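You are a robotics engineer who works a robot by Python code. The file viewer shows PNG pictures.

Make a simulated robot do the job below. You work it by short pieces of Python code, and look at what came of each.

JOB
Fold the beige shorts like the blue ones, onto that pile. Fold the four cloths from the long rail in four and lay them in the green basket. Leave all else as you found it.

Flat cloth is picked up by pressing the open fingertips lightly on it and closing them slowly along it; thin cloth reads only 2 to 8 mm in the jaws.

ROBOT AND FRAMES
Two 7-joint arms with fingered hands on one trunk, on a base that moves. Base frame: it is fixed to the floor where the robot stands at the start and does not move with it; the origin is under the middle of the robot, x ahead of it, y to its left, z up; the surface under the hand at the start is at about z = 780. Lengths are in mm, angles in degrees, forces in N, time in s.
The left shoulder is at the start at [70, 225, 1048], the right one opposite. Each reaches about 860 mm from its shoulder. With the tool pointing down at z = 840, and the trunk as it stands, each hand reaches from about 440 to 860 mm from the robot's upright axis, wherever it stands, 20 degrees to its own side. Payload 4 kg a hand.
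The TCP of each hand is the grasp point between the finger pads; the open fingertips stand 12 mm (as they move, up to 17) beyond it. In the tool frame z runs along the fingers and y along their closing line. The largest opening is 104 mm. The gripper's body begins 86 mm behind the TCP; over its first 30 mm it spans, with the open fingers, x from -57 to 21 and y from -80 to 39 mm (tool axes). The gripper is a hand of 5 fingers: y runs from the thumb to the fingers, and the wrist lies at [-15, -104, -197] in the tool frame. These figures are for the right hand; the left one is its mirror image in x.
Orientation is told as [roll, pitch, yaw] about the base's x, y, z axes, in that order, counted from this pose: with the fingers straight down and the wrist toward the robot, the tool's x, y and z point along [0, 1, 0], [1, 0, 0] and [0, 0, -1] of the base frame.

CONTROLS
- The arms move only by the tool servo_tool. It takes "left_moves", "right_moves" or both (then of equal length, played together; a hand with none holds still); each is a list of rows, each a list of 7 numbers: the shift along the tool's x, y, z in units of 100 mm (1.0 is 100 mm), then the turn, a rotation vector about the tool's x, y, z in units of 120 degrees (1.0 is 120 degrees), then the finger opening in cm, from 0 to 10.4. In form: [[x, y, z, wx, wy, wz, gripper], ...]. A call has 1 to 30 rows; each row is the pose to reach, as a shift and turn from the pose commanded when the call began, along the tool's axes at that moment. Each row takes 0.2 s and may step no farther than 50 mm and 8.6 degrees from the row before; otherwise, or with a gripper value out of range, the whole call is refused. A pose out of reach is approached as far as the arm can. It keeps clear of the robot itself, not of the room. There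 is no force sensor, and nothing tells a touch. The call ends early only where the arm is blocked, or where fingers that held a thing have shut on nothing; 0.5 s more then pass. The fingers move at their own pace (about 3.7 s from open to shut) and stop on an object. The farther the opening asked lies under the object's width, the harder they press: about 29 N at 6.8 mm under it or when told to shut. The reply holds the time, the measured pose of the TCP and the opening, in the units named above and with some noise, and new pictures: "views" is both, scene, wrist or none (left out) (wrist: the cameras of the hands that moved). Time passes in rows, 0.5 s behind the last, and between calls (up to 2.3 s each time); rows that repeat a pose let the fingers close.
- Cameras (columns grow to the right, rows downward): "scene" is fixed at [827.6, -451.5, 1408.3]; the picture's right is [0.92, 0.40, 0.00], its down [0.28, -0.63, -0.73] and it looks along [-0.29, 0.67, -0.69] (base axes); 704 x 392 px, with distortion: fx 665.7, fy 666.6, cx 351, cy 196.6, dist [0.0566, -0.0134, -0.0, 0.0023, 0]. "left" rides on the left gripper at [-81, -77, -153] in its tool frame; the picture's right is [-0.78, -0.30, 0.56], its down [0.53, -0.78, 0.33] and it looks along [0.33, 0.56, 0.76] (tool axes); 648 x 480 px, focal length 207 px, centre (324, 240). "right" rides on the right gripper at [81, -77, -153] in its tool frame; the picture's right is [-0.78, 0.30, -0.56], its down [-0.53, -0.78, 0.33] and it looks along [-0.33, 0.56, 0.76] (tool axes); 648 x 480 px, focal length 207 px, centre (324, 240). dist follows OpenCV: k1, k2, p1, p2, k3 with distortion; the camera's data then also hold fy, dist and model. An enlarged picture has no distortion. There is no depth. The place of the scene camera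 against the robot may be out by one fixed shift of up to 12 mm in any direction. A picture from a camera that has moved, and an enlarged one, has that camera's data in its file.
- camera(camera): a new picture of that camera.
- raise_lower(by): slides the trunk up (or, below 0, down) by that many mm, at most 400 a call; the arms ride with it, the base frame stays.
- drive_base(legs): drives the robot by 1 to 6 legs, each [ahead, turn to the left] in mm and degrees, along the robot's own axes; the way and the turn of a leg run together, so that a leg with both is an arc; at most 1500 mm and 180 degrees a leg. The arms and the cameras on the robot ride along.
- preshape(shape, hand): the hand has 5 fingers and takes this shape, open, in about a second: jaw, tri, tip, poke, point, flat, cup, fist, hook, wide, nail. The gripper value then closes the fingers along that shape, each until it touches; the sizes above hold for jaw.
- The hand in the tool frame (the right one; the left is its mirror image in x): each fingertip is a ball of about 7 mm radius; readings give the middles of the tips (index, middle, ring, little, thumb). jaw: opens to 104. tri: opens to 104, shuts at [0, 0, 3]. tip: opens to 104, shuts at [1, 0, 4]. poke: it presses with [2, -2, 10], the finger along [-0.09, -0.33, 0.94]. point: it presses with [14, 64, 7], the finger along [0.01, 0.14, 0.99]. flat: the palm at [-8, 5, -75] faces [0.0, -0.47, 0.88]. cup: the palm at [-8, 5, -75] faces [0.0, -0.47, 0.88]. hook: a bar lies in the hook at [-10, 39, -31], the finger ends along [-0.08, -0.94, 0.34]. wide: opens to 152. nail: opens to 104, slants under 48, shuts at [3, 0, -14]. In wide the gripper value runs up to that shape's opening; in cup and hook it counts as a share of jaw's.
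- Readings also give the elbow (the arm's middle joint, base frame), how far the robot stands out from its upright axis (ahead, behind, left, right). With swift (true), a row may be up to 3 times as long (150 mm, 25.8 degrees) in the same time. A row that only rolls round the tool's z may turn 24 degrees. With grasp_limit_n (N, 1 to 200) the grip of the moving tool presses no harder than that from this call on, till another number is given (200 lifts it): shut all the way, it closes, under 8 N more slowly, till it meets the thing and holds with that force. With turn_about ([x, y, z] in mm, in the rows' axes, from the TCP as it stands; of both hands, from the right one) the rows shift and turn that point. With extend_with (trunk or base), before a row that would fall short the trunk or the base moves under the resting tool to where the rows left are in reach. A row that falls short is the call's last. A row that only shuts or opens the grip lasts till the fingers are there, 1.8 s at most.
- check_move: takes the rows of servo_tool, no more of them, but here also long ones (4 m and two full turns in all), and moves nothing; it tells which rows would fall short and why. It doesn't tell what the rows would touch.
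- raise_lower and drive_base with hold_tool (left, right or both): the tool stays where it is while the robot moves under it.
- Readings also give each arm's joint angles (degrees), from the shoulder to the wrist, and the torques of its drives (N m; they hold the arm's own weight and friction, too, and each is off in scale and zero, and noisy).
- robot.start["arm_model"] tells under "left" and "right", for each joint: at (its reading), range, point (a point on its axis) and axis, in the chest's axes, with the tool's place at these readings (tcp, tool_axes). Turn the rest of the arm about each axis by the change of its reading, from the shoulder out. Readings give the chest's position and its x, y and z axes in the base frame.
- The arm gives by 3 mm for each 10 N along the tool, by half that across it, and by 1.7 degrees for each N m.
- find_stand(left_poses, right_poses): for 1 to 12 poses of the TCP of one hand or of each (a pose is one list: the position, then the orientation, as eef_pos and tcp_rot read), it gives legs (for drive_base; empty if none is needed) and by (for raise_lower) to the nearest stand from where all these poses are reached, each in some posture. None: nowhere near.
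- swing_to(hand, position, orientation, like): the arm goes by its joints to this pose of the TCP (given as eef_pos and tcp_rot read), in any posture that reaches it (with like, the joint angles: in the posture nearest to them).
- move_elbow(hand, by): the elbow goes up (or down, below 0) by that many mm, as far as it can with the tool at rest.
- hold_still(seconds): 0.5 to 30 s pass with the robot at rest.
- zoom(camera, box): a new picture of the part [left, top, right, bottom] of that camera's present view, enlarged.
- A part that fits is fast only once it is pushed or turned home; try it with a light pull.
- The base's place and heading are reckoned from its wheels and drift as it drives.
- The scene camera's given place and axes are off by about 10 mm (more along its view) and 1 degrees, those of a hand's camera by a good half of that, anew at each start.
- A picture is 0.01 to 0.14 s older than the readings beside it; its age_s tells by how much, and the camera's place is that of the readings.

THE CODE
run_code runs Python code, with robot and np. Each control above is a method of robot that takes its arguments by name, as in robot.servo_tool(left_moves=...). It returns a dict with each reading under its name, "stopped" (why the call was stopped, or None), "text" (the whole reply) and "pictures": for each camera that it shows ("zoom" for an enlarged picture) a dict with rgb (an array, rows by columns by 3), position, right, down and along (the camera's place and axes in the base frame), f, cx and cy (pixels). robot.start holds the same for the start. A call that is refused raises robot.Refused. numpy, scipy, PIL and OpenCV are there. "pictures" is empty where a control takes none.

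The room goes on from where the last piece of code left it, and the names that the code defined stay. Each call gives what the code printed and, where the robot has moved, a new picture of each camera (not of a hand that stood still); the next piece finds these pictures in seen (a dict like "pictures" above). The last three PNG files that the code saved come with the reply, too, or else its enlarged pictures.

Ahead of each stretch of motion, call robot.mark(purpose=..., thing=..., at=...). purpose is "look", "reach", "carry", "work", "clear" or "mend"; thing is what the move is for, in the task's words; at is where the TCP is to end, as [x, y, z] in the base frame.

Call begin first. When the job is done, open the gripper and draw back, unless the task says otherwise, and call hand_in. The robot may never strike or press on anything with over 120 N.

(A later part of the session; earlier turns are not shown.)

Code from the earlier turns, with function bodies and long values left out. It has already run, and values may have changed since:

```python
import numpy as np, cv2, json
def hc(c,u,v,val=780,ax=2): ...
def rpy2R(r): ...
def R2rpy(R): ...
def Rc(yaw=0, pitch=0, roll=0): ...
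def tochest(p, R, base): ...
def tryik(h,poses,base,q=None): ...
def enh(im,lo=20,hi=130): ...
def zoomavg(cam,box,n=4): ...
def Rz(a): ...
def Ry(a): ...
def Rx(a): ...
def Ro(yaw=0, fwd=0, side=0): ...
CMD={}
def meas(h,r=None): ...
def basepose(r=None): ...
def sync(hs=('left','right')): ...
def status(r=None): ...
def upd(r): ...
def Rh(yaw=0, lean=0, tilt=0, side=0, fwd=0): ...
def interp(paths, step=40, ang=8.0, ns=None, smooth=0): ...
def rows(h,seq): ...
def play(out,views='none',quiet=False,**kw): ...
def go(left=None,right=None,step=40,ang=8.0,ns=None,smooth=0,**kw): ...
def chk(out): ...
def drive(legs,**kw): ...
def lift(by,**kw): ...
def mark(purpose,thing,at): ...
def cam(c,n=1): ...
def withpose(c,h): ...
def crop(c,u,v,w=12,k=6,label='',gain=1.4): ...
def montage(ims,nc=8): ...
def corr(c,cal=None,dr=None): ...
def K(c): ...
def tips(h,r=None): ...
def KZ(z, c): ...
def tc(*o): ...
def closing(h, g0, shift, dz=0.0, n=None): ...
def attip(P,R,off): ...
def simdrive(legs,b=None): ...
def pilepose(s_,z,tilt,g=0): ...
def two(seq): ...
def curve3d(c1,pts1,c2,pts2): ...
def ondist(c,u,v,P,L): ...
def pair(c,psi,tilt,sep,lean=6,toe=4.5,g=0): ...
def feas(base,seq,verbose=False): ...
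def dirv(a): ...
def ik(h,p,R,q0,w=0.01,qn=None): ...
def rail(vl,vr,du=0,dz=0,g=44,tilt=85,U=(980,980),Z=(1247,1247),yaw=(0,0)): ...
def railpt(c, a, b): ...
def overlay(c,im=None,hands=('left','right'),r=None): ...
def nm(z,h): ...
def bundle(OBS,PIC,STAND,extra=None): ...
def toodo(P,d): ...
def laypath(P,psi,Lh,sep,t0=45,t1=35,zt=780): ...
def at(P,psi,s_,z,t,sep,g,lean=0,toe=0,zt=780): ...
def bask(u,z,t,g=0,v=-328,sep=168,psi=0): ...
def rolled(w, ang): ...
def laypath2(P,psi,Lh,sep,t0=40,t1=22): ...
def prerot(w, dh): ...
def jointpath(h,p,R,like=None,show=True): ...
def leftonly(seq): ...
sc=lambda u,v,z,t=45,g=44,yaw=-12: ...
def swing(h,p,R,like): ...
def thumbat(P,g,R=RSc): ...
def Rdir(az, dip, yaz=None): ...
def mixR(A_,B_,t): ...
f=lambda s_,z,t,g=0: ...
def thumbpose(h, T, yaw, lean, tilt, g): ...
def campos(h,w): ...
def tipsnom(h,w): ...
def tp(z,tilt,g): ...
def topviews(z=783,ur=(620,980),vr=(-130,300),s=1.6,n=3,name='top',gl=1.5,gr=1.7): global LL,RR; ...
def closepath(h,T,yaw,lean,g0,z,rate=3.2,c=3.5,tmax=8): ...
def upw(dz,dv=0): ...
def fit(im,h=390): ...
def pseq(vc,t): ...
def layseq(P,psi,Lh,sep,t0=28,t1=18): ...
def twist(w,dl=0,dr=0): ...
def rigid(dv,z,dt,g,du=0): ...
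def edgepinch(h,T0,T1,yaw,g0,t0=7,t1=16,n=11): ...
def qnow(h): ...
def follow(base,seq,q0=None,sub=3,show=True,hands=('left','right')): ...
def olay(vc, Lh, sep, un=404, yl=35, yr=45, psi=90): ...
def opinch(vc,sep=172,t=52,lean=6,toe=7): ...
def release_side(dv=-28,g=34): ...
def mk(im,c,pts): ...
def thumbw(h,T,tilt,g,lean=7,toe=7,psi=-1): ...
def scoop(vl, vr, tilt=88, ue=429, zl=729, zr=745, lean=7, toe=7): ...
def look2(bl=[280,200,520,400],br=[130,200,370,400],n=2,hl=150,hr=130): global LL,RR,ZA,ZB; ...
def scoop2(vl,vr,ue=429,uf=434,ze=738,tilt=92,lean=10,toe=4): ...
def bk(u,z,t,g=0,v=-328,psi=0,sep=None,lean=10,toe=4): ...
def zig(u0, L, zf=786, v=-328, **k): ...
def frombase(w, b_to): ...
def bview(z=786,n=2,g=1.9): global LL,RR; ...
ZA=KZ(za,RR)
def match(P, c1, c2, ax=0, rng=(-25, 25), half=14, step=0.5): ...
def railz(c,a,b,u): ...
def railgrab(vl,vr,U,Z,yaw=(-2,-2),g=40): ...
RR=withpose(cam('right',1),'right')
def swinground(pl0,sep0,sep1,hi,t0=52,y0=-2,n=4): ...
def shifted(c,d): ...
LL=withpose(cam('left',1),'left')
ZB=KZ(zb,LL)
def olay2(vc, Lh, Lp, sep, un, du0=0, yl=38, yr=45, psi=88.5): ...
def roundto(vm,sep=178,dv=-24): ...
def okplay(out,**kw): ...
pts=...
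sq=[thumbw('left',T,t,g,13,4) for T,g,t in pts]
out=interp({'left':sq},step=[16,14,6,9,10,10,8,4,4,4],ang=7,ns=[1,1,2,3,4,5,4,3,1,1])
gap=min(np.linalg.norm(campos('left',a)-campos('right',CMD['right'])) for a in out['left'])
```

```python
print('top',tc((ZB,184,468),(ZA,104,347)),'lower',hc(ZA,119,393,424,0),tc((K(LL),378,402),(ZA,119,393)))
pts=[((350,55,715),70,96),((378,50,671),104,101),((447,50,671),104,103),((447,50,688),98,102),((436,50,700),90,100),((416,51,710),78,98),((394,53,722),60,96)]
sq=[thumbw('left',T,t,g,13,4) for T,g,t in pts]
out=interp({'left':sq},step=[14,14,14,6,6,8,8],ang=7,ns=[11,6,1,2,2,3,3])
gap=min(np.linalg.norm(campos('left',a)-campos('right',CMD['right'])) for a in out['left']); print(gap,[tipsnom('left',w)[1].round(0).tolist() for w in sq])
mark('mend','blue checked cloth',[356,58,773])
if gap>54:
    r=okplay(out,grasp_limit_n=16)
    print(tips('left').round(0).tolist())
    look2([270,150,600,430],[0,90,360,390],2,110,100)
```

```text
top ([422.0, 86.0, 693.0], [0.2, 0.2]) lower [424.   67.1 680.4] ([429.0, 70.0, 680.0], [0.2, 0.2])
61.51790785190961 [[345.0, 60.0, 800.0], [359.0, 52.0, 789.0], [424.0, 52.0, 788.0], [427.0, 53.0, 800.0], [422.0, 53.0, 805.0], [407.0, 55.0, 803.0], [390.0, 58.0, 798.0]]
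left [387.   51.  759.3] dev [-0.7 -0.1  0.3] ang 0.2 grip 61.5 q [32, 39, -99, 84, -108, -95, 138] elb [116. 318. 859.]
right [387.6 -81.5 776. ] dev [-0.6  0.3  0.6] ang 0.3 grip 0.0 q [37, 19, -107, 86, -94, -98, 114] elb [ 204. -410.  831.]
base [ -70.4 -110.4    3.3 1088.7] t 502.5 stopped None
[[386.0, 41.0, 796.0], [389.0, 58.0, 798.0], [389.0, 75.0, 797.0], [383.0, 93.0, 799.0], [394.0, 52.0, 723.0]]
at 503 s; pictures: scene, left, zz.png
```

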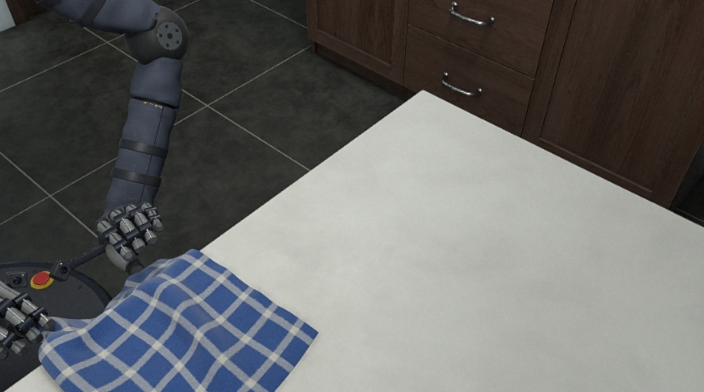

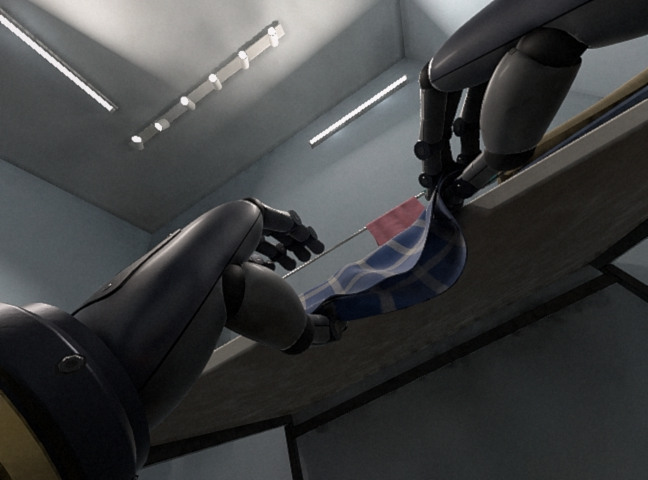

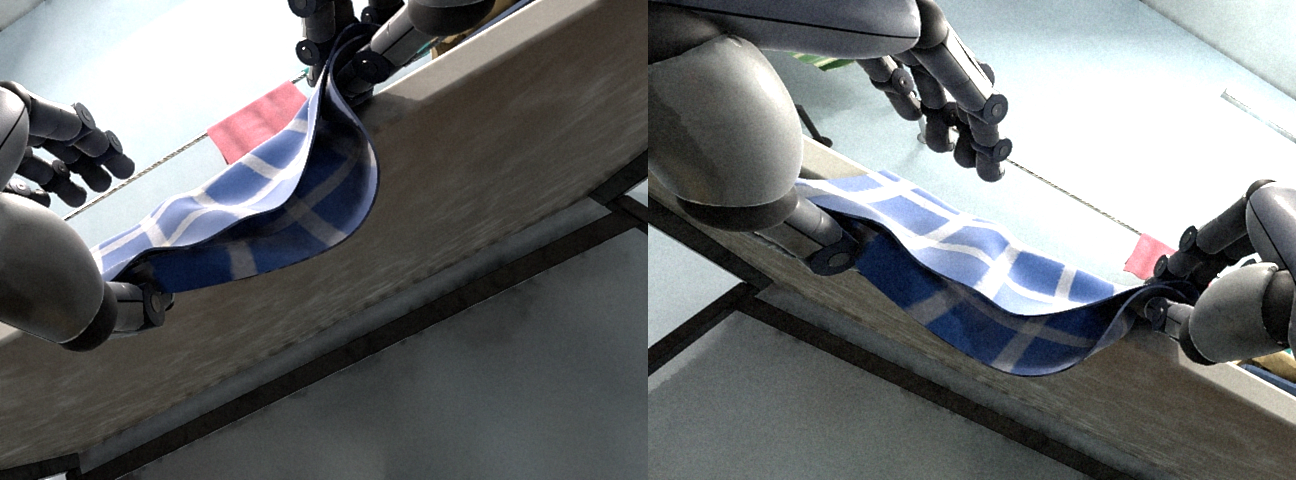

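```python
look2([295,280,385,360],[60,185,160,275],6,60,55)
```

```text
at 503 s; pictures: zz.png
```

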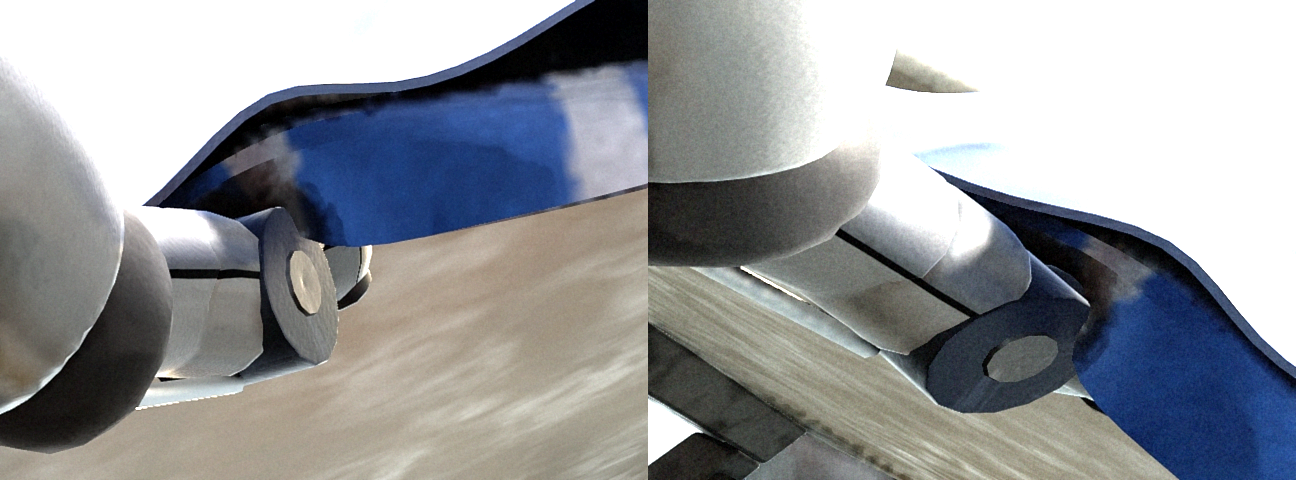

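```python
pts=[((372,56,740),42,94),((359,58,758),24,92),((358,58,763),4,92),((358,58,763),0,92),((358,58,763),0,92)]
sq=[thumbw('left',T,t,g,13,4) for T,g,t in pts]
out=interp({'left':sq},step=[8,7,4,4,4],ang=7,ns=[4,4,5,1,1])
r=okplay(out,grasp_limit_n=16)
print(tips('left').round(0).tolist())
look2([280,140,520,350],[70,110,360,340],3,90,80)
```

```text
left [354.9  57.9 773. ] dev [-0.3 -0.1  0.6] ang 0.3 grip 0.0 q [31, 45, -101, 95, -108, -94, 134] elb [100. 345. 875.]
right [387.6 -81.5 776. ] dev [-0.6  0.3  0.6] ang 0.3 grip 0.0 q [37, 19, -107, 86, -94, -98, 114] elb [ 204. -410.  831.]
base [ -70.4 -110.4    3.3 1088.3] t 507.6 stopped None
[[357.0, 51.0, 774.0], [361.0, 67.0, 777.0], [362.0, 83.0, 779.0], [353.0, 102.0, 782.0], [359.0, 59.0, 766.0]]
at 509 s; pictures: scene, left, zz.png
```

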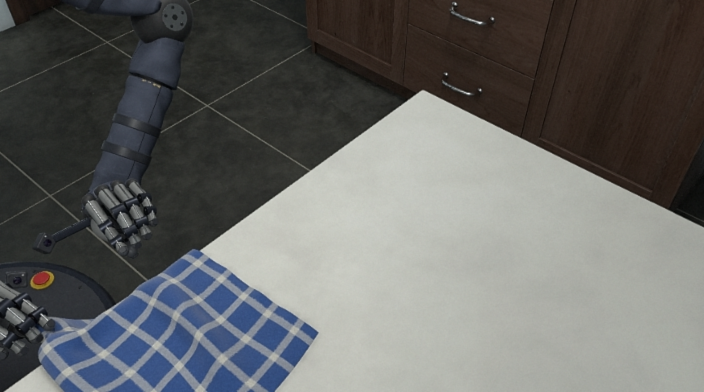

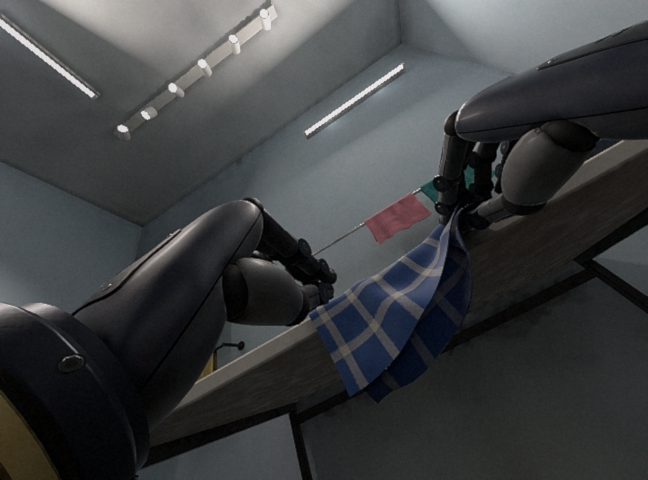

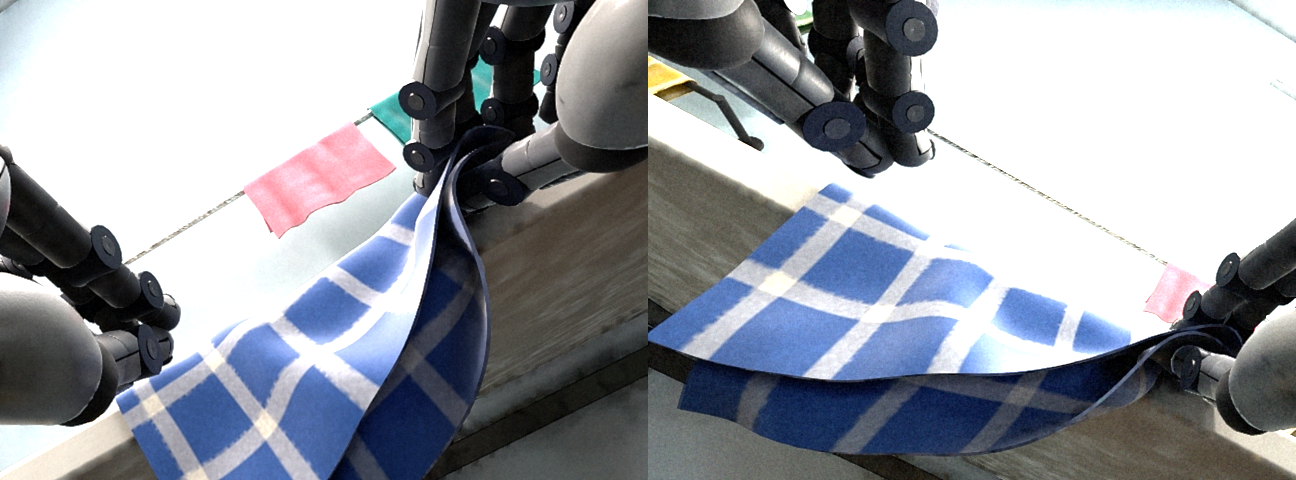

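```python
Lk,Rk=K(LL),K(RR); print('lower',tc((Lk,378,402),(ZA,31,408)),'top',tc((Lk,351,396),(Rk,68,283)))
pts=[((350,55,715),70,100),((378,50,671),104,108),((457,50,671),104,113),((457,50,690),96,111),((442,50,706),82,107),((422,51,718),62,103),((407,52,727),40,100)]
sq=[thumbw('left',T,t,g,13,4) for T,g,t in pts]
out=interp({'left':sq},step=[14,14,14,6,6,8,8],ang=7,ns=[11,6,1,2,3,4,4])
gap=min(np.linalg.norm(campos('left',a)-campos('right',CMD['right'])) for a in out['left']); print(gap,[tipsnom('left',w)[1].round(0).tolist() for w in sq])
if gap>54:
    r=okplay(out,grasp_limit_n=16)
    print(tips('left').round(0).tolist())
    look2([280,200,460,360],[40,120,260,300],4,70,65)
```

```text
lower ([429.0, 70.0, 680.0], [0.1, 0.1]) top ([448.0, 96.0, 692.0], [1.1, 1.1])
70.67911934514999 [[339.0, 60.0, 800.0], [345.0, 53.0, 786.0], [414.0, 53.0, 782.0], [421.0, 53.0, 795.0], [417.0, 54.0, 800.0], [408.0, 56.0, 794.0], [401.0, 59.0, 782.0]]
left [399.3  50.4 754.3] dev [-0.5 -0.4  0.7] ang 0.2 grip 41.0 q [29, 36, -92, 77, -114, -95, 143] elb [112. 301. 844.]
right [387.6 -81.5 776. ] dev [-0.6  0.3  0.6] ang 0.3 grip 0.0 q [37, 19, -107, 86, -94, -98, 114] elb [ 204. -410.  831.]
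base [ -70.4 -110.4    3.3 1088.5] t 519.0 stopped None
[[397.0, 42.0, 779.0], [401.0, 58.0, 782.0], [401.0, 76.0, 783.0], [393.0, 92.0, 784.0], [408.0, 52.0, 727.0]]
at 519 s; pictures: scene, left, zz.png
```

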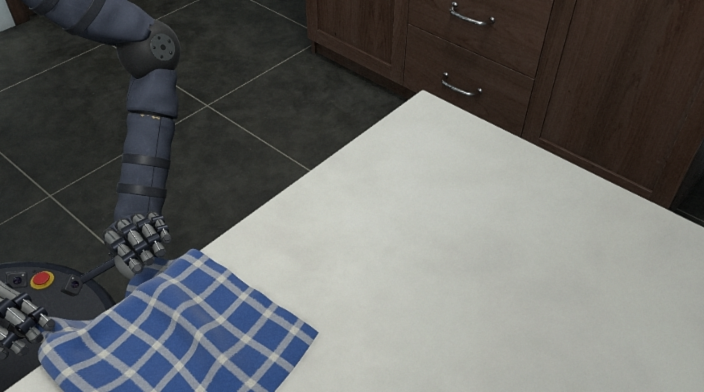

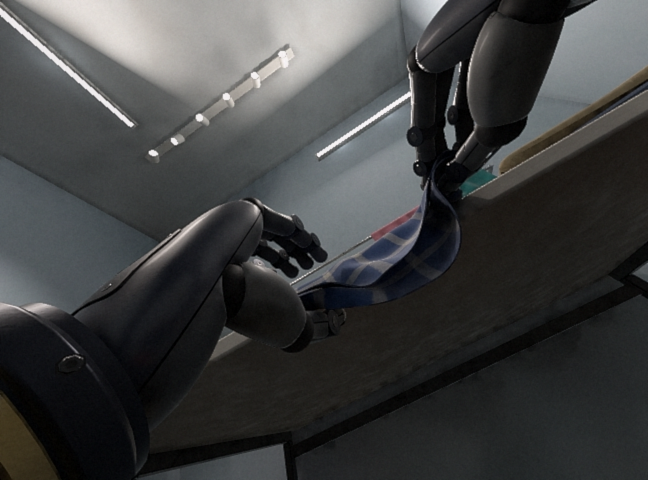

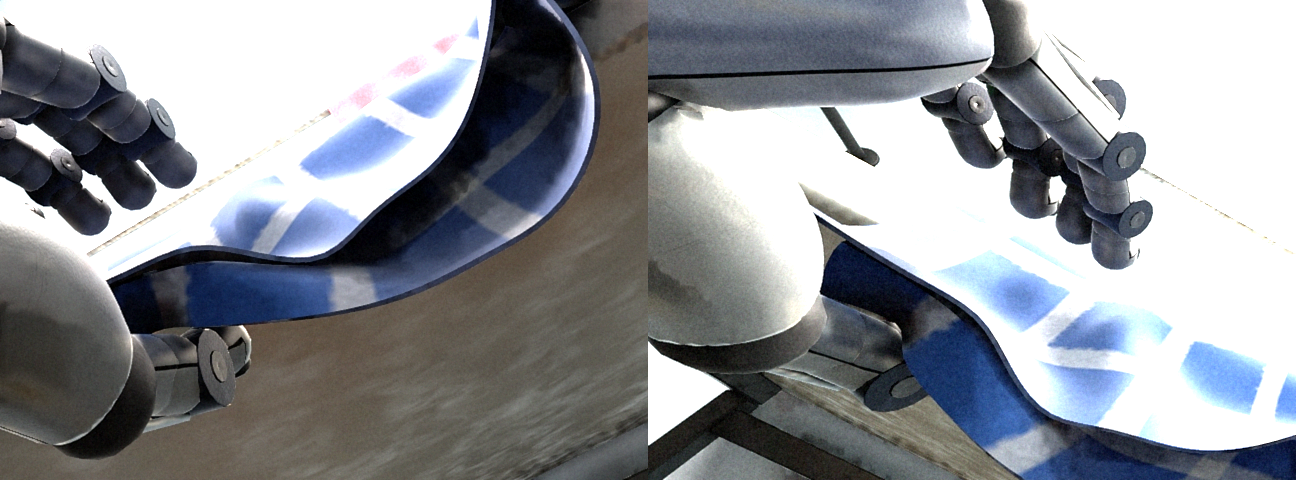

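```python
pts=[((404,53,730),4,98),((404,53,730),0,98),((404,53,730),0,98)]
sq=[thumbw('left',T,t,g,13,4) for T,g,t in pts]
r=okplay(interp({'left':sq},step=4,ang=7,ns=[8,1,1]),grasp_limit_n=16)
print(tips('left').round(0).tolist())
look2([280,150,480,360],[40,160,300,340],4,70,65)
```

```text
left [399.8  52.2 739.9] dev [-0.5 -0.7  0.8] ang 0.2 grip 0.0 q [28, 35, -92, 75, -113, -95, 144] elb [110. 298. 840.]
right [387.6 -81.5 776. ] dev [-0.6  0.3  0.6] ang 0.3 grip 0.0 q [37, 19, -107, 86, -94, -98, 114] elb [ 204. -410.  831.]
base [ -70.4 -110.4    3.3 1088.5] t 522.1 stopped None
[[402.0, 48.0, 744.0], [407.0, 61.0, 745.0], [406.0, 79.0, 743.0], [398.0, 96.0, 743.0], [407.0, 52.0, 730.0]]
at 522 s; pictures: scene, left, zz.png
```

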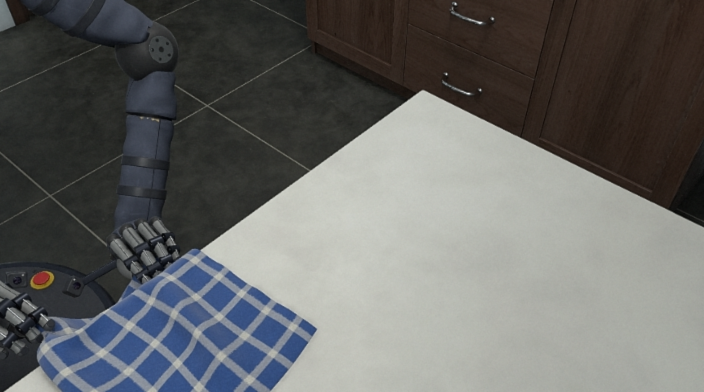

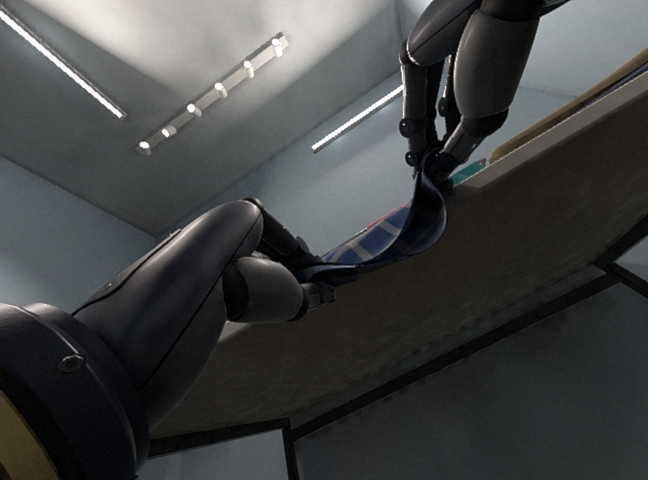

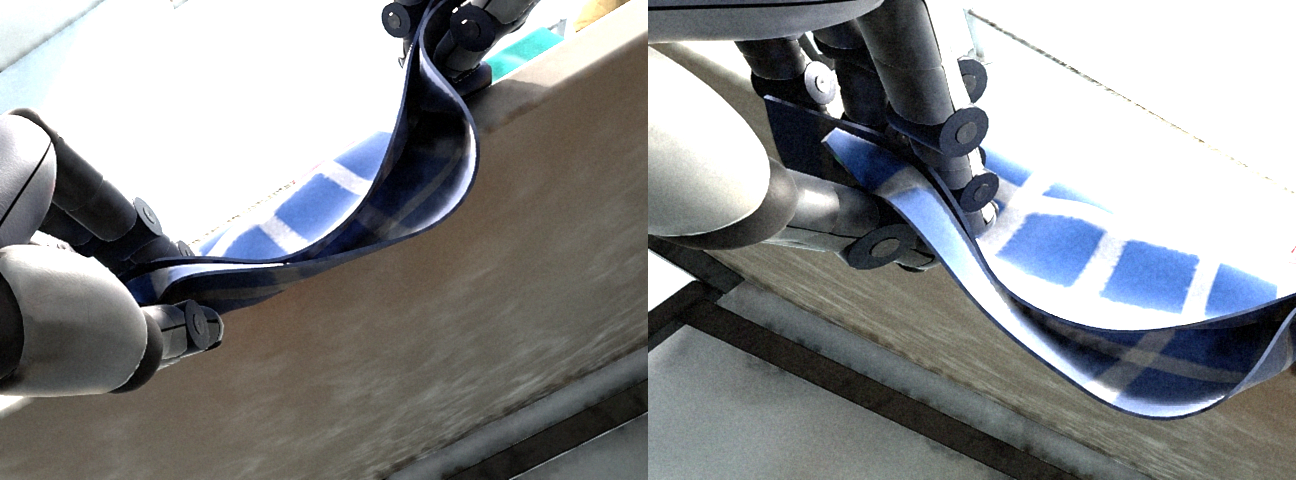

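```python
SEP=154; KL=dict(lean=12,toe=4)
legs=[[322,-17]]; simdrive(legs)
c0=frombase(bk(835,1175,48,v=-338,**KL),(249,-140,-13.7))
seq=[((np.array([382,58,775.]),thumbw('left',[0,0,0],94,0,13,4)[1],0),(CMD['right'][0]+[0,0,6],CMD['right'][1],0)),bk(400,825,84,v=-10,sep=146,lean=13,toe=4),bk(455,890,72,v=-8,sep=150,lean=12.5,toe=4),bk(515,975,60,v=-12,psi=2,**KL),bk(545,1090,52,v=-48,psi=8,**KL),c0]
out=interp(two(seq),step=[9,12,20,26,28,28],ang=6,smooth=1)
mark('carry','blue checked cloth',bk(830,1075,28)[1][0])
r=okplay(out)
```

```text
249 -139 -13.7
gap 63
left [ 524.   -55.2 1175.4] dev [-1.4 -0.4  0.4] ang 0.2 grip 0.0 q [94, 21, -69, 113, 15, -98, 76] elb [ 295.  236. 1121.]
right [ 569.4 -202.7 1174.8] dev [-1.  -0.6 -0.2] ang 0.2 grip 0.0 q [93, 53, -69, 110, 45, -43, 55] elb [ 239. -570. 1111.]
base [ -70.4 -110.4    3.3 1091.2] t 529.4 stopped None
at 529 s; pictures: scene, right, left
```

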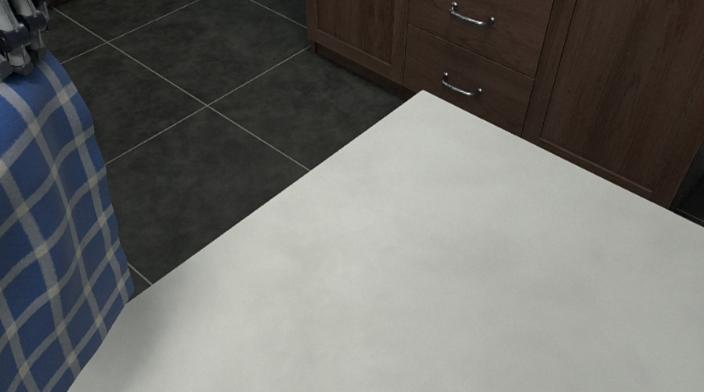

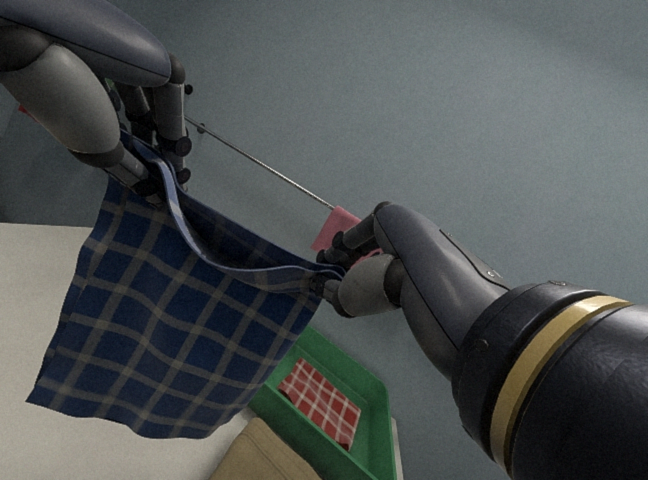

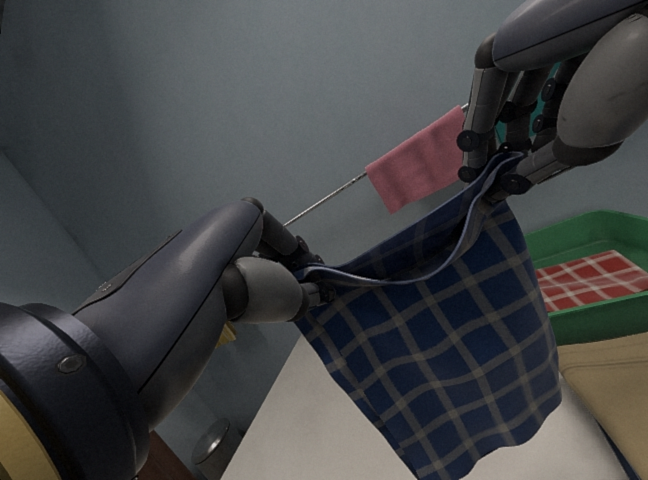

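```python
r=drive([[322,-16]])
kb=dict(v=-345,psi=-2,**KL)
r=okplay(interp(two([bk(845,1092,26,**kb)]),step=13,ang=4))
r=upd(robot.hold_still(seconds=0.5))
look2([340,260,600,440],[60,270,310,450],1,90,80)
bview(z=795,n=1)
```

```text
left [ 831.4 -253.7 1175.1] dev [0. 0. 0.] ang 0.0 grip 0.0 q [94, 21, -69, 113, 15, -98, 76] elb [ 693.   92. 1121.]
right [ 832.2 -408.  1175. ] dev [0. 0. 0.] ang 0.0 grip 0.0 q [93, 53, -69, 110, 45, -43, 55] elb [ 412. -665. 1111.]
base [ 247.5 -137.3  -13.3 1091.2] t 532.5 stopped None
gap 70
left [ 847.2 -267.5 1092.4] dev [-0.5  0.5  0.4] ang 0.2 grip 0.0 q [87, 19, -64, 104, 30, -95, 75] elb [ 695.   82. 1086.]
right [ 843.2 -420.7 1092.8] dev [0.9 1.3 0.8] ang 0.1 grip 0.0 q [95, 48, -74, 101, 64, -54, 45] elb [ 433. -653. 1117.]
base [ 247.5 -137.3  -13.3 1091.4] t 535.4 stopped None
at 537 s; pictures: scene, right, left, zz.png, top.png
```

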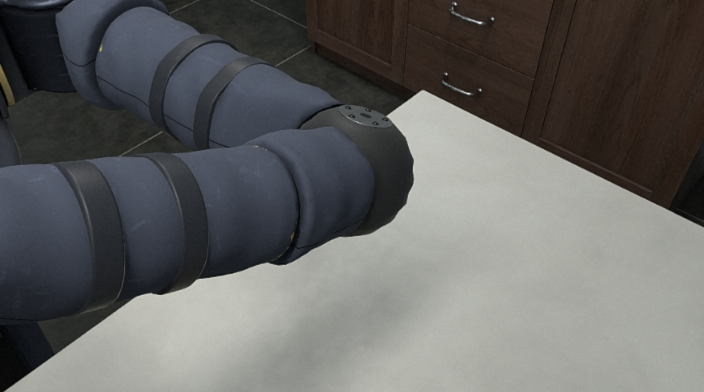

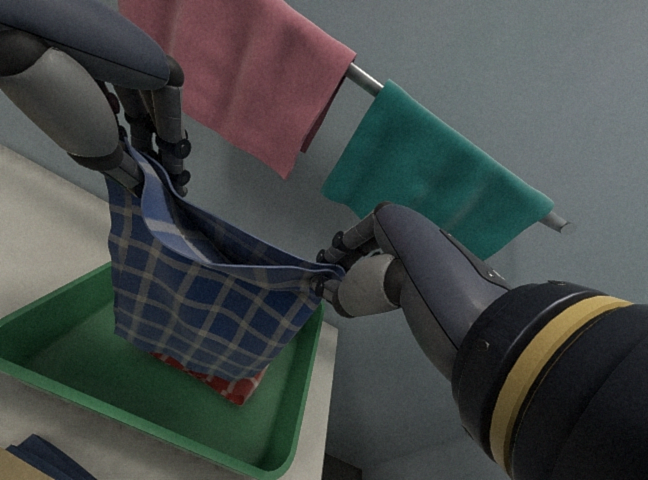

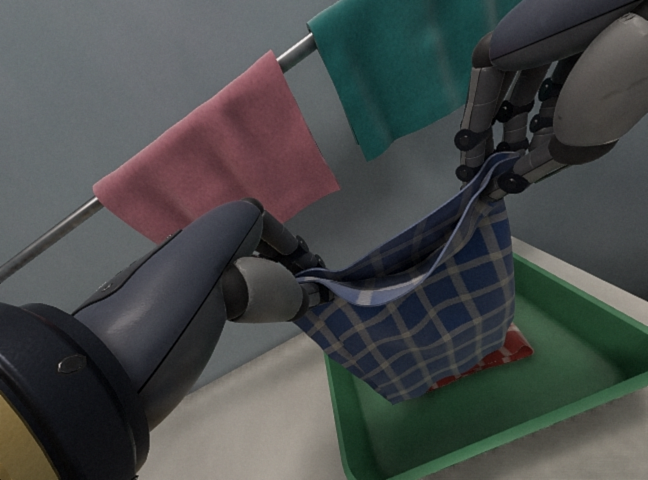

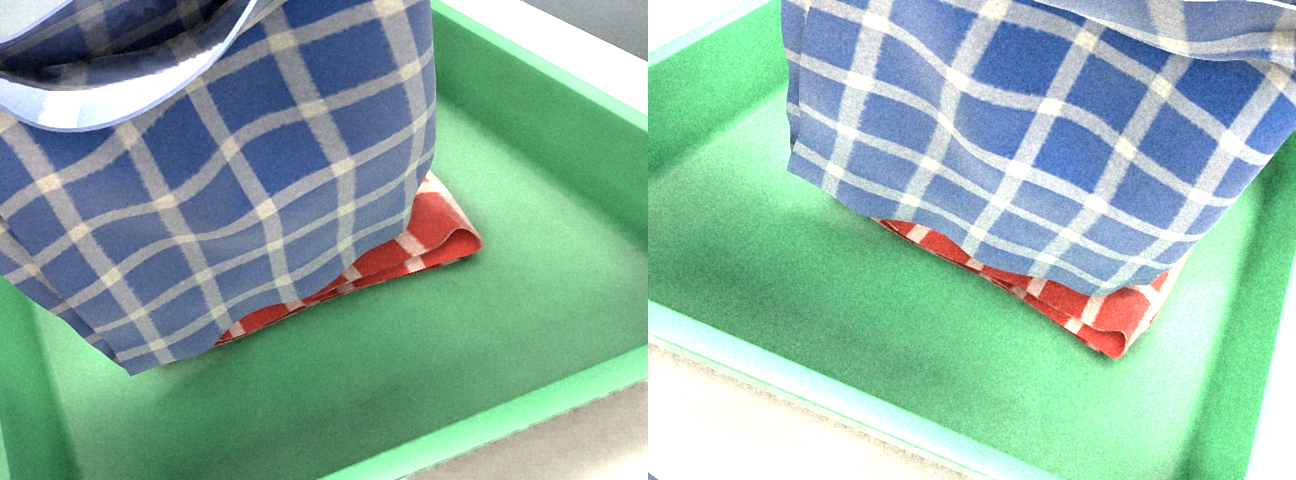

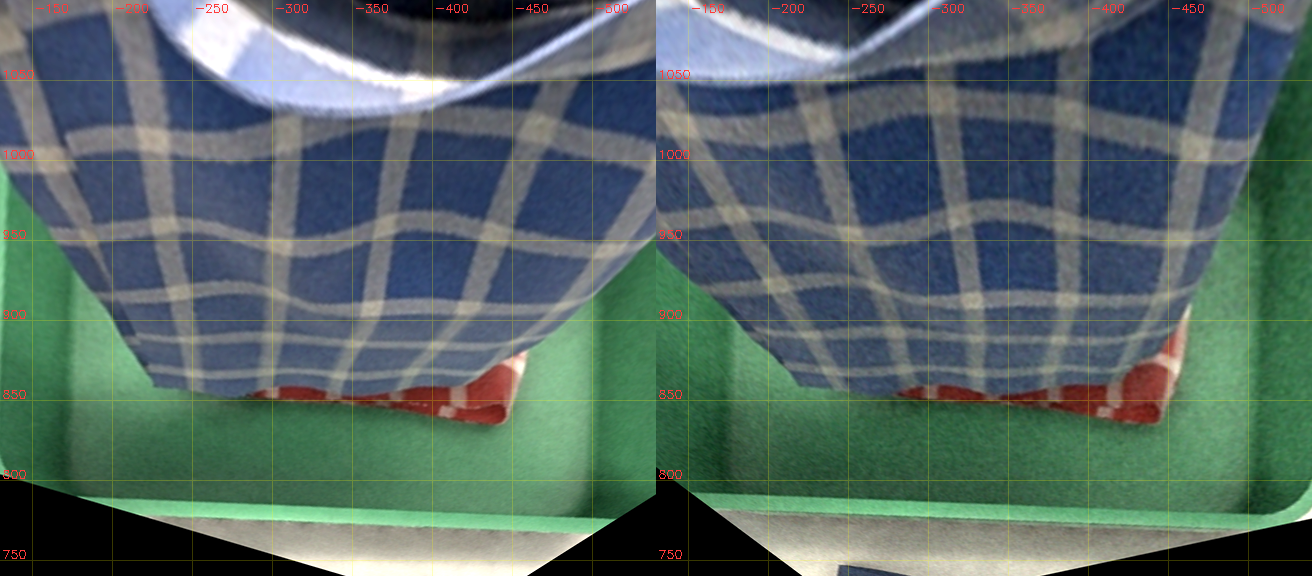

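```python
for a,b in [((130,375),(140,170)),((165,362),(180,192)),((228,330),(258,222)),((292,301),(324,255)),((347,263),(390,277))]: print(tc((ZB,*a),(ZA,*b)))
print('red',tc((ZB,482,246),(ZA,471,358)),tc((ZB,462,229),(ZA,473,331)),tc((ZB,398,237),(ZA,445,297)))
for a,b in [((160,343),(188,170)),((221,311),(263,203)),((285,280),(329,232)),((345,245),(397,259))]: print('7th',tc((ZB,*a),(ZA,*b)))
```

```text
([847.0, -232.0, 827.0], [0.3, 0.3])
([847.0, -254.0, 819.0], [0.2, 0.2])
([850.0, -296.0, 813.0], [0.7, 0.7])
([849.0, -337.0, 810.0], [0.6, 0.6])
([853.0, -378.0, 806.0], [0.1, 0.1])
red ([838.0, -446.0, 788.0], [0.3, 0.3]) ([839.0, -436.0, 818.0], [0.8, 0.8]) ([859.0, -414.0, 793.0], [1.2, 1.2])
7th ([841.0, -261.0, 861.0], [0.0, 0.0])
7th ([845.0, -299.0, 850.0], [0.0, 0.0])
7th ([841.0, -337.0, 858.0], [0.3, 0.3])
7th ([846.0, -376.0, 849.0], [0.3, 0.3])
at 537 s; pictures: none, as the robot has not moved
```

```python
def skew(w,du=0,dz=0): return ((w[0][0]+[du/2,0,dz/2],w[0][1],w[0][2]),(w[1][0]-[du/2,0,dz/2],w[1][1],w[1][2]))
kb=dict(v=-353,psi=-2,sep=153,**KL)
seq=[skew(bk(855,1076,26,**kb),0,-14),skew(bk(866,1068,26,**kb),0,-14),skew(bk(895,1063,26,**kb),0,-14),skew(bk(915,1052,27,**kb),0,-14)]
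mark('work','blue checked cloth',bk(898,815,15,**kb)[1][0])
r=okplay(interp(two(seq),step=[7,7,10,10],ang=4,smooth=1))
look2([340,260,600,460],[50,280,310,470],1,90,80)
bview(z=795,n=1)
```

```text
gap 70
left [ 916.9 -276.4 1045.4] dev [-0.8  0.2  0.4] ang 0.2 grip 0.0 q [83, 19, -67, 92, 26, -81, 72] elb [ 695.   80. 1062.]
right [ 913.  -428.3 1060.1] dev [0.6 1.2 1.1] ang 0.3 grip 0.0 q [91, 41, -76, 86, 63, -45, 39] elb [ 471. -628. 1102.]
base [ 247.5 -137.3  -13.3 1090.8] t 540.1 stopped None
at 541 s; pictures: scene, right, left, zz.png, top.png
```

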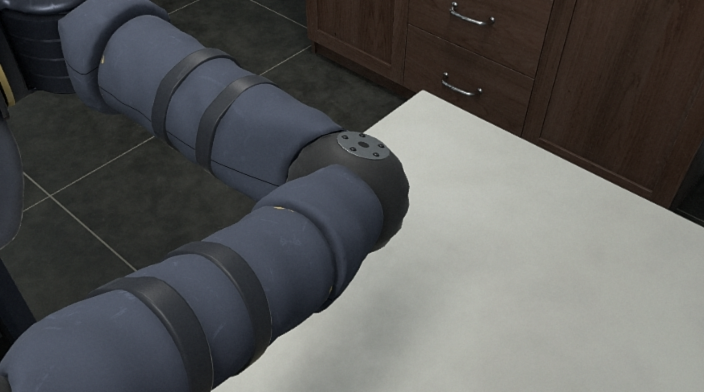

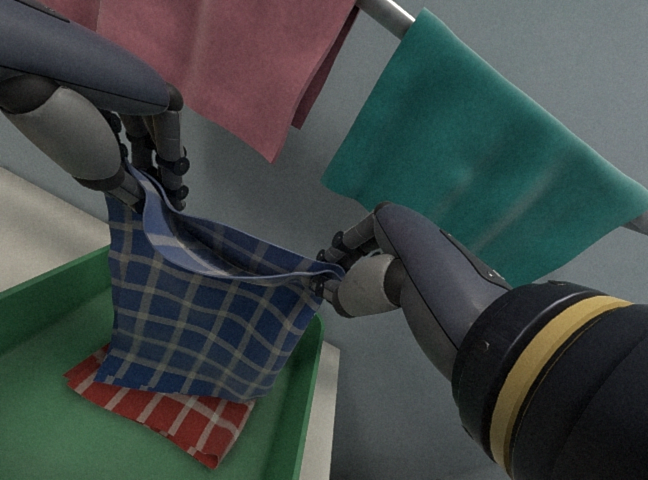

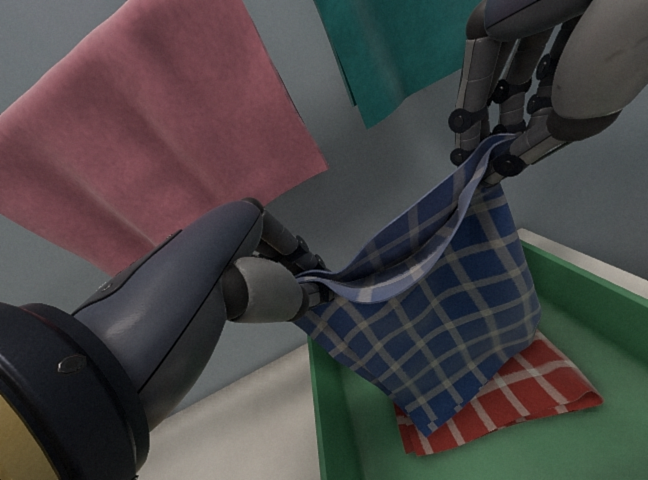

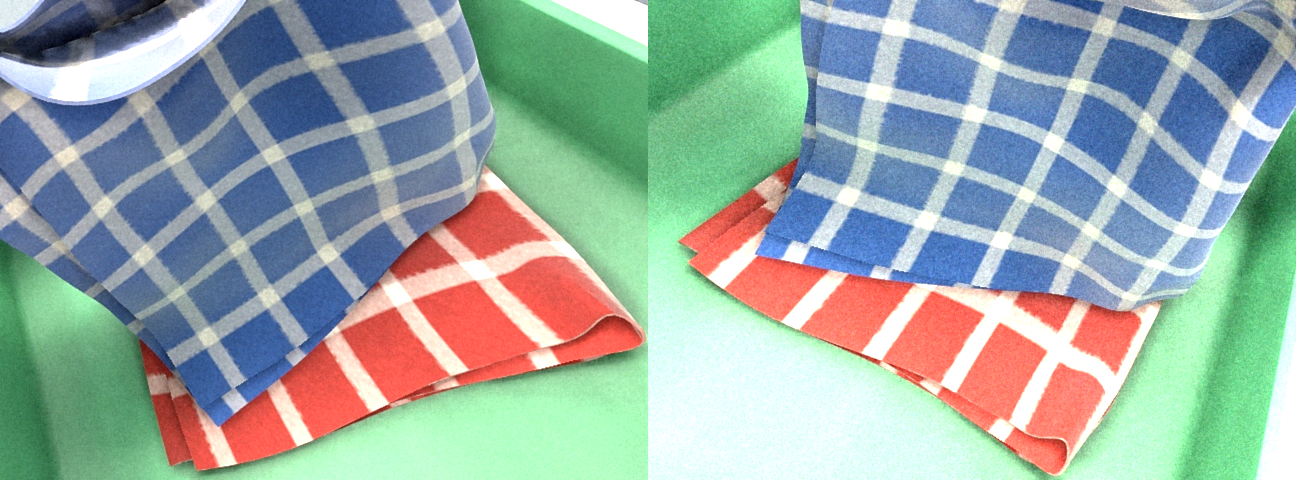

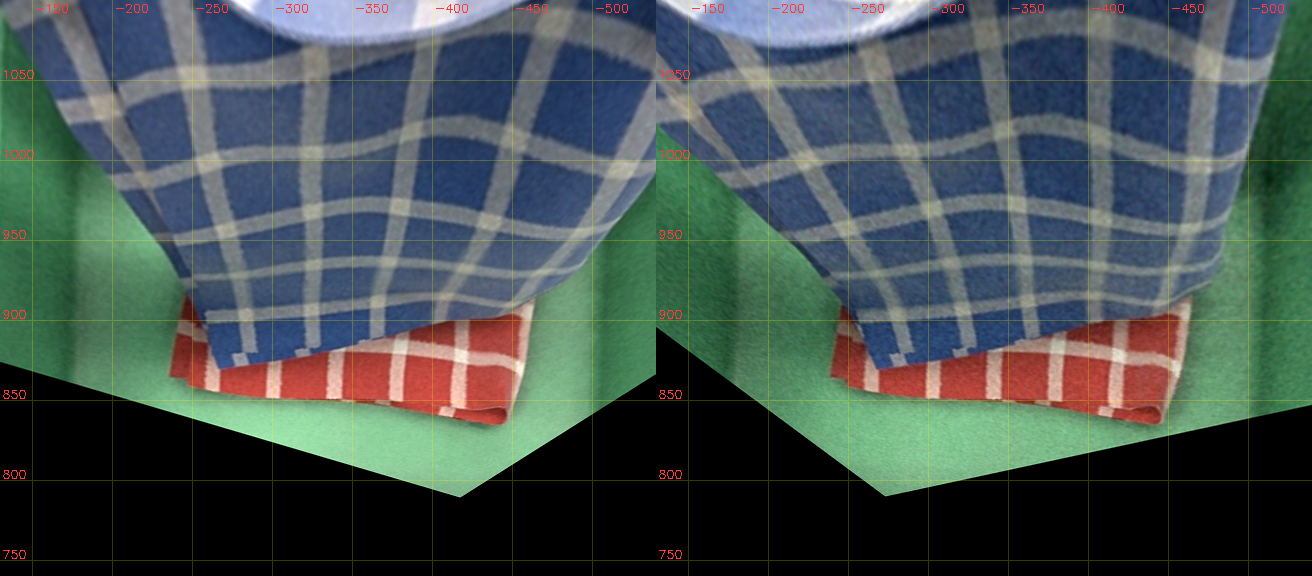

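```python
look2([450,300,560,400],[190,350,300,430],4,80,70)
```

```text
at 541 s; pictures: zz.png
```

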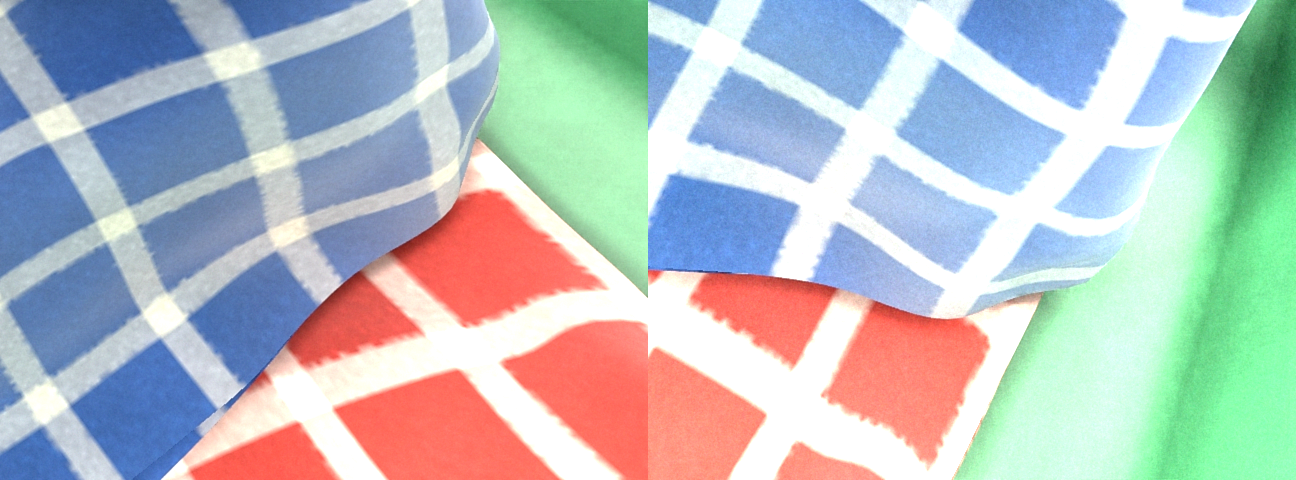

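```python
for n,a,b in [('7th s3',(162,315),(25,158)),('7th s4',(288,232),(178,207)),('7th s5',(444,180),(312,283)),('edge s4',(330,287),(143,275)),('edge s5',(447,212),(300,316)),('6th s5',(432,86),(370,208))]: print(n,tc((ZB,*a),(ZA,*b)))
```

```text
7th s3 ([913.0, -366.0, 790.0], [0.4, 0.4])
7th s4 ([910.0, -405.0, 807.0], [0.0, 0.0])
7th s5 ([902.0, -441.0, 815.0], [0.8, 0.8])
edge s4 ([900.0, -406.0, 794.0], [0.1, 0.1])
edge s5 ([907.0, -447.0, 782.0], [0.9, 0.9])
6th s5 ([901.0, -439.0, 862.0], [0.2, 0.2])
at 541 s; pictures: none, as the robot has not moved
```

```python
import inspect
status()
look2([310,170,648,400],[40,180,360,400])
```

```text
left [ 916.9 -276.4 1045.4] dev [-0.8  0.2  0.4] ang 0.2 grip 0.0 q [83, 19, -67, 92, 26, -81, 72] elb [ 695.   80. 1062.]
right [ 913.  -428.3 1060.1] dev [0.6 1.2 1.1] ang 0.3 grip 0.0 q [91, 41, -76, 86, 63, -45, 39] elb [ 471. -628. 1102.]
base [ 247.5 -137.3  -13.3 1090.8] t 540.1 stopped None
at 541 s; pictures: zz.png
```

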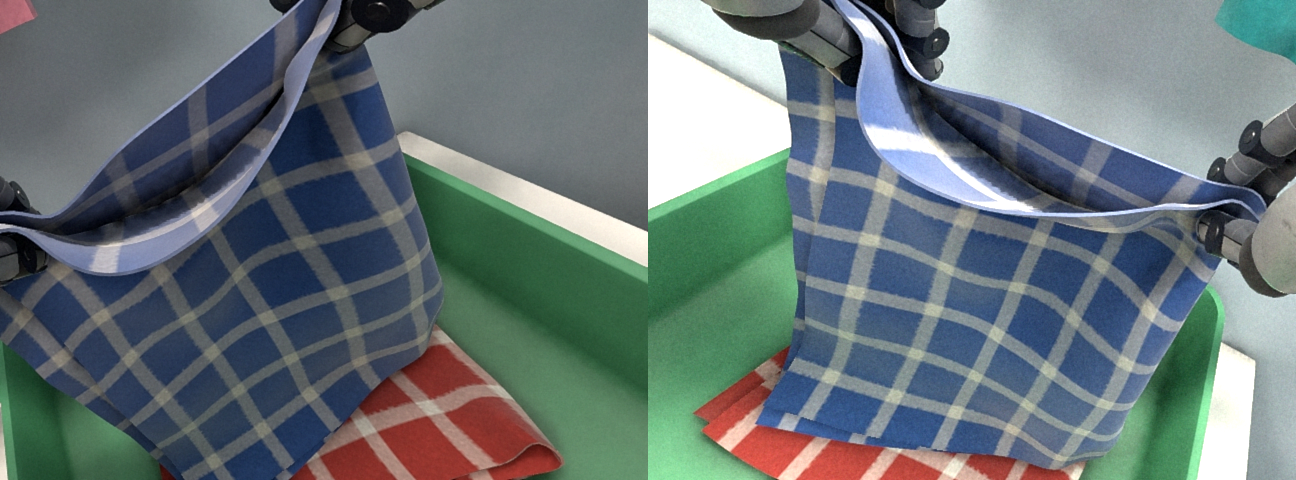

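```python
mark('mend','blue checked cloth',[825,-353,1105])
S=lambda u,z,t,g=0,**k: skew(bk(u,z,t,g,**{**kb,**k}),0,-14)
out=interp(two([S(890,1082,30),S(850,1102,33),S(825,1105,34)]),step=22,smooth=1)
r=okplay(out)
look2([310,170,648,420],[20,170,360,420])
```

```text
gap 71
left [ 826.3 -275.7 1098.4] dev [-1.4  0.8  0.4] ang 0.2 grip 0.0 q [87, 18, -67, 110, 22, -97, 77] elb [ 695.   75. 1082.]
right [ 822.9 -428.6 1112.7] dev [0.6 0.8 0.7] ang 0.2 grip 0.0 q [94, 54, -72, 109, 57, -49, 50] elb [ 405. -670. 1111.]
base [ 247.5 -137.3  -13.3 1090.6] t 542.6 stopped None
at 543 s; pictures: scene, right, left, zz.png
```

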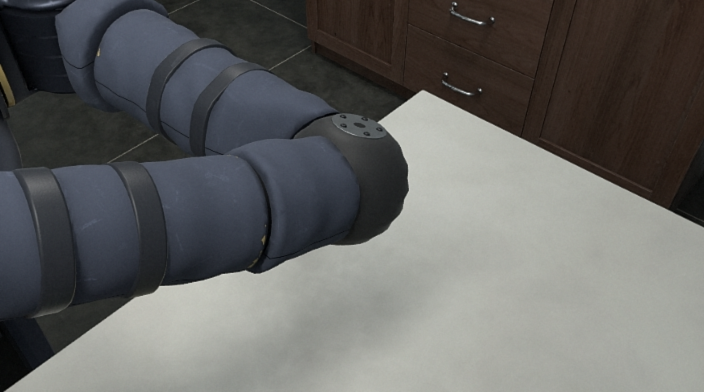

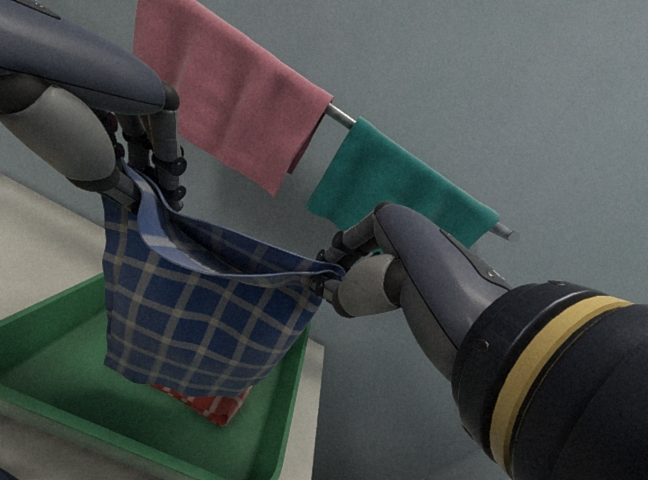

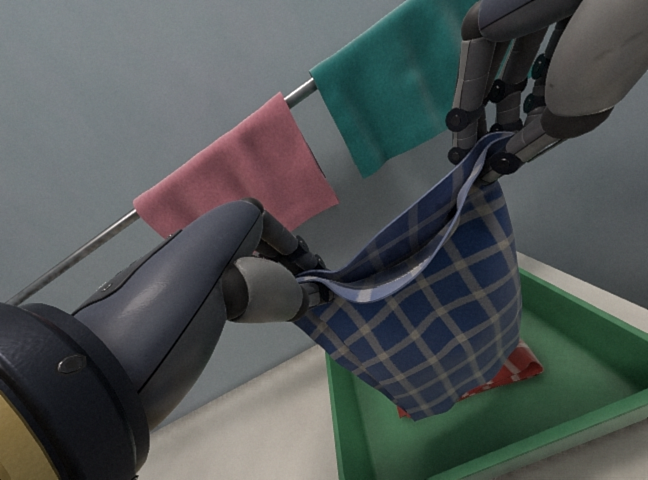

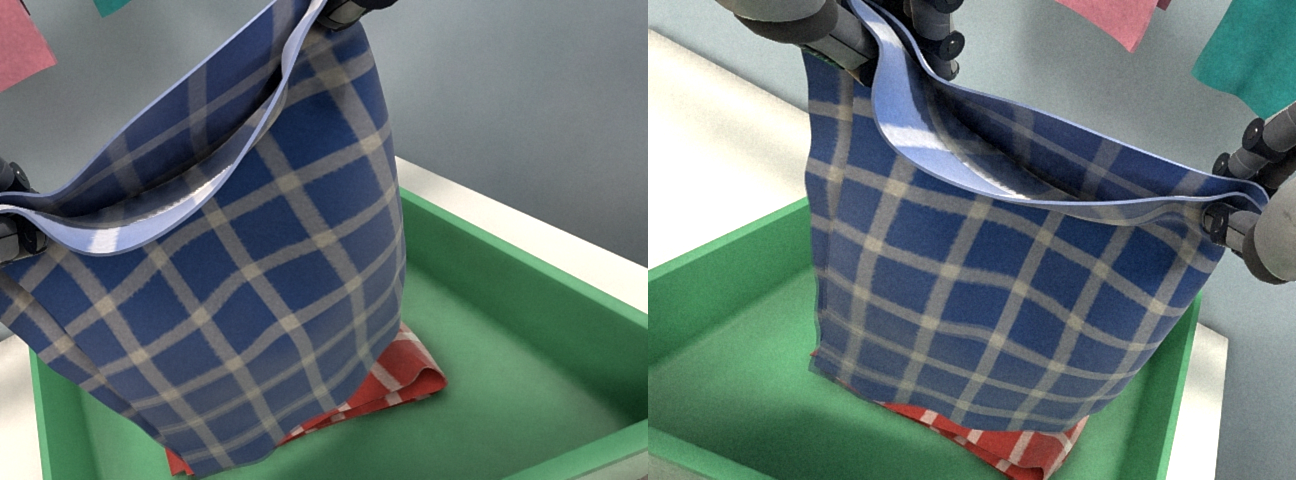

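```python
look2([370,300,560,440],[80,290,270,430],n=3)
print(ZB['rgb'].shape if 'rgb' in ZB else ZB.keys())
```

```text
(480, 648, 3)
at 544 s; pictures: zz.png
```

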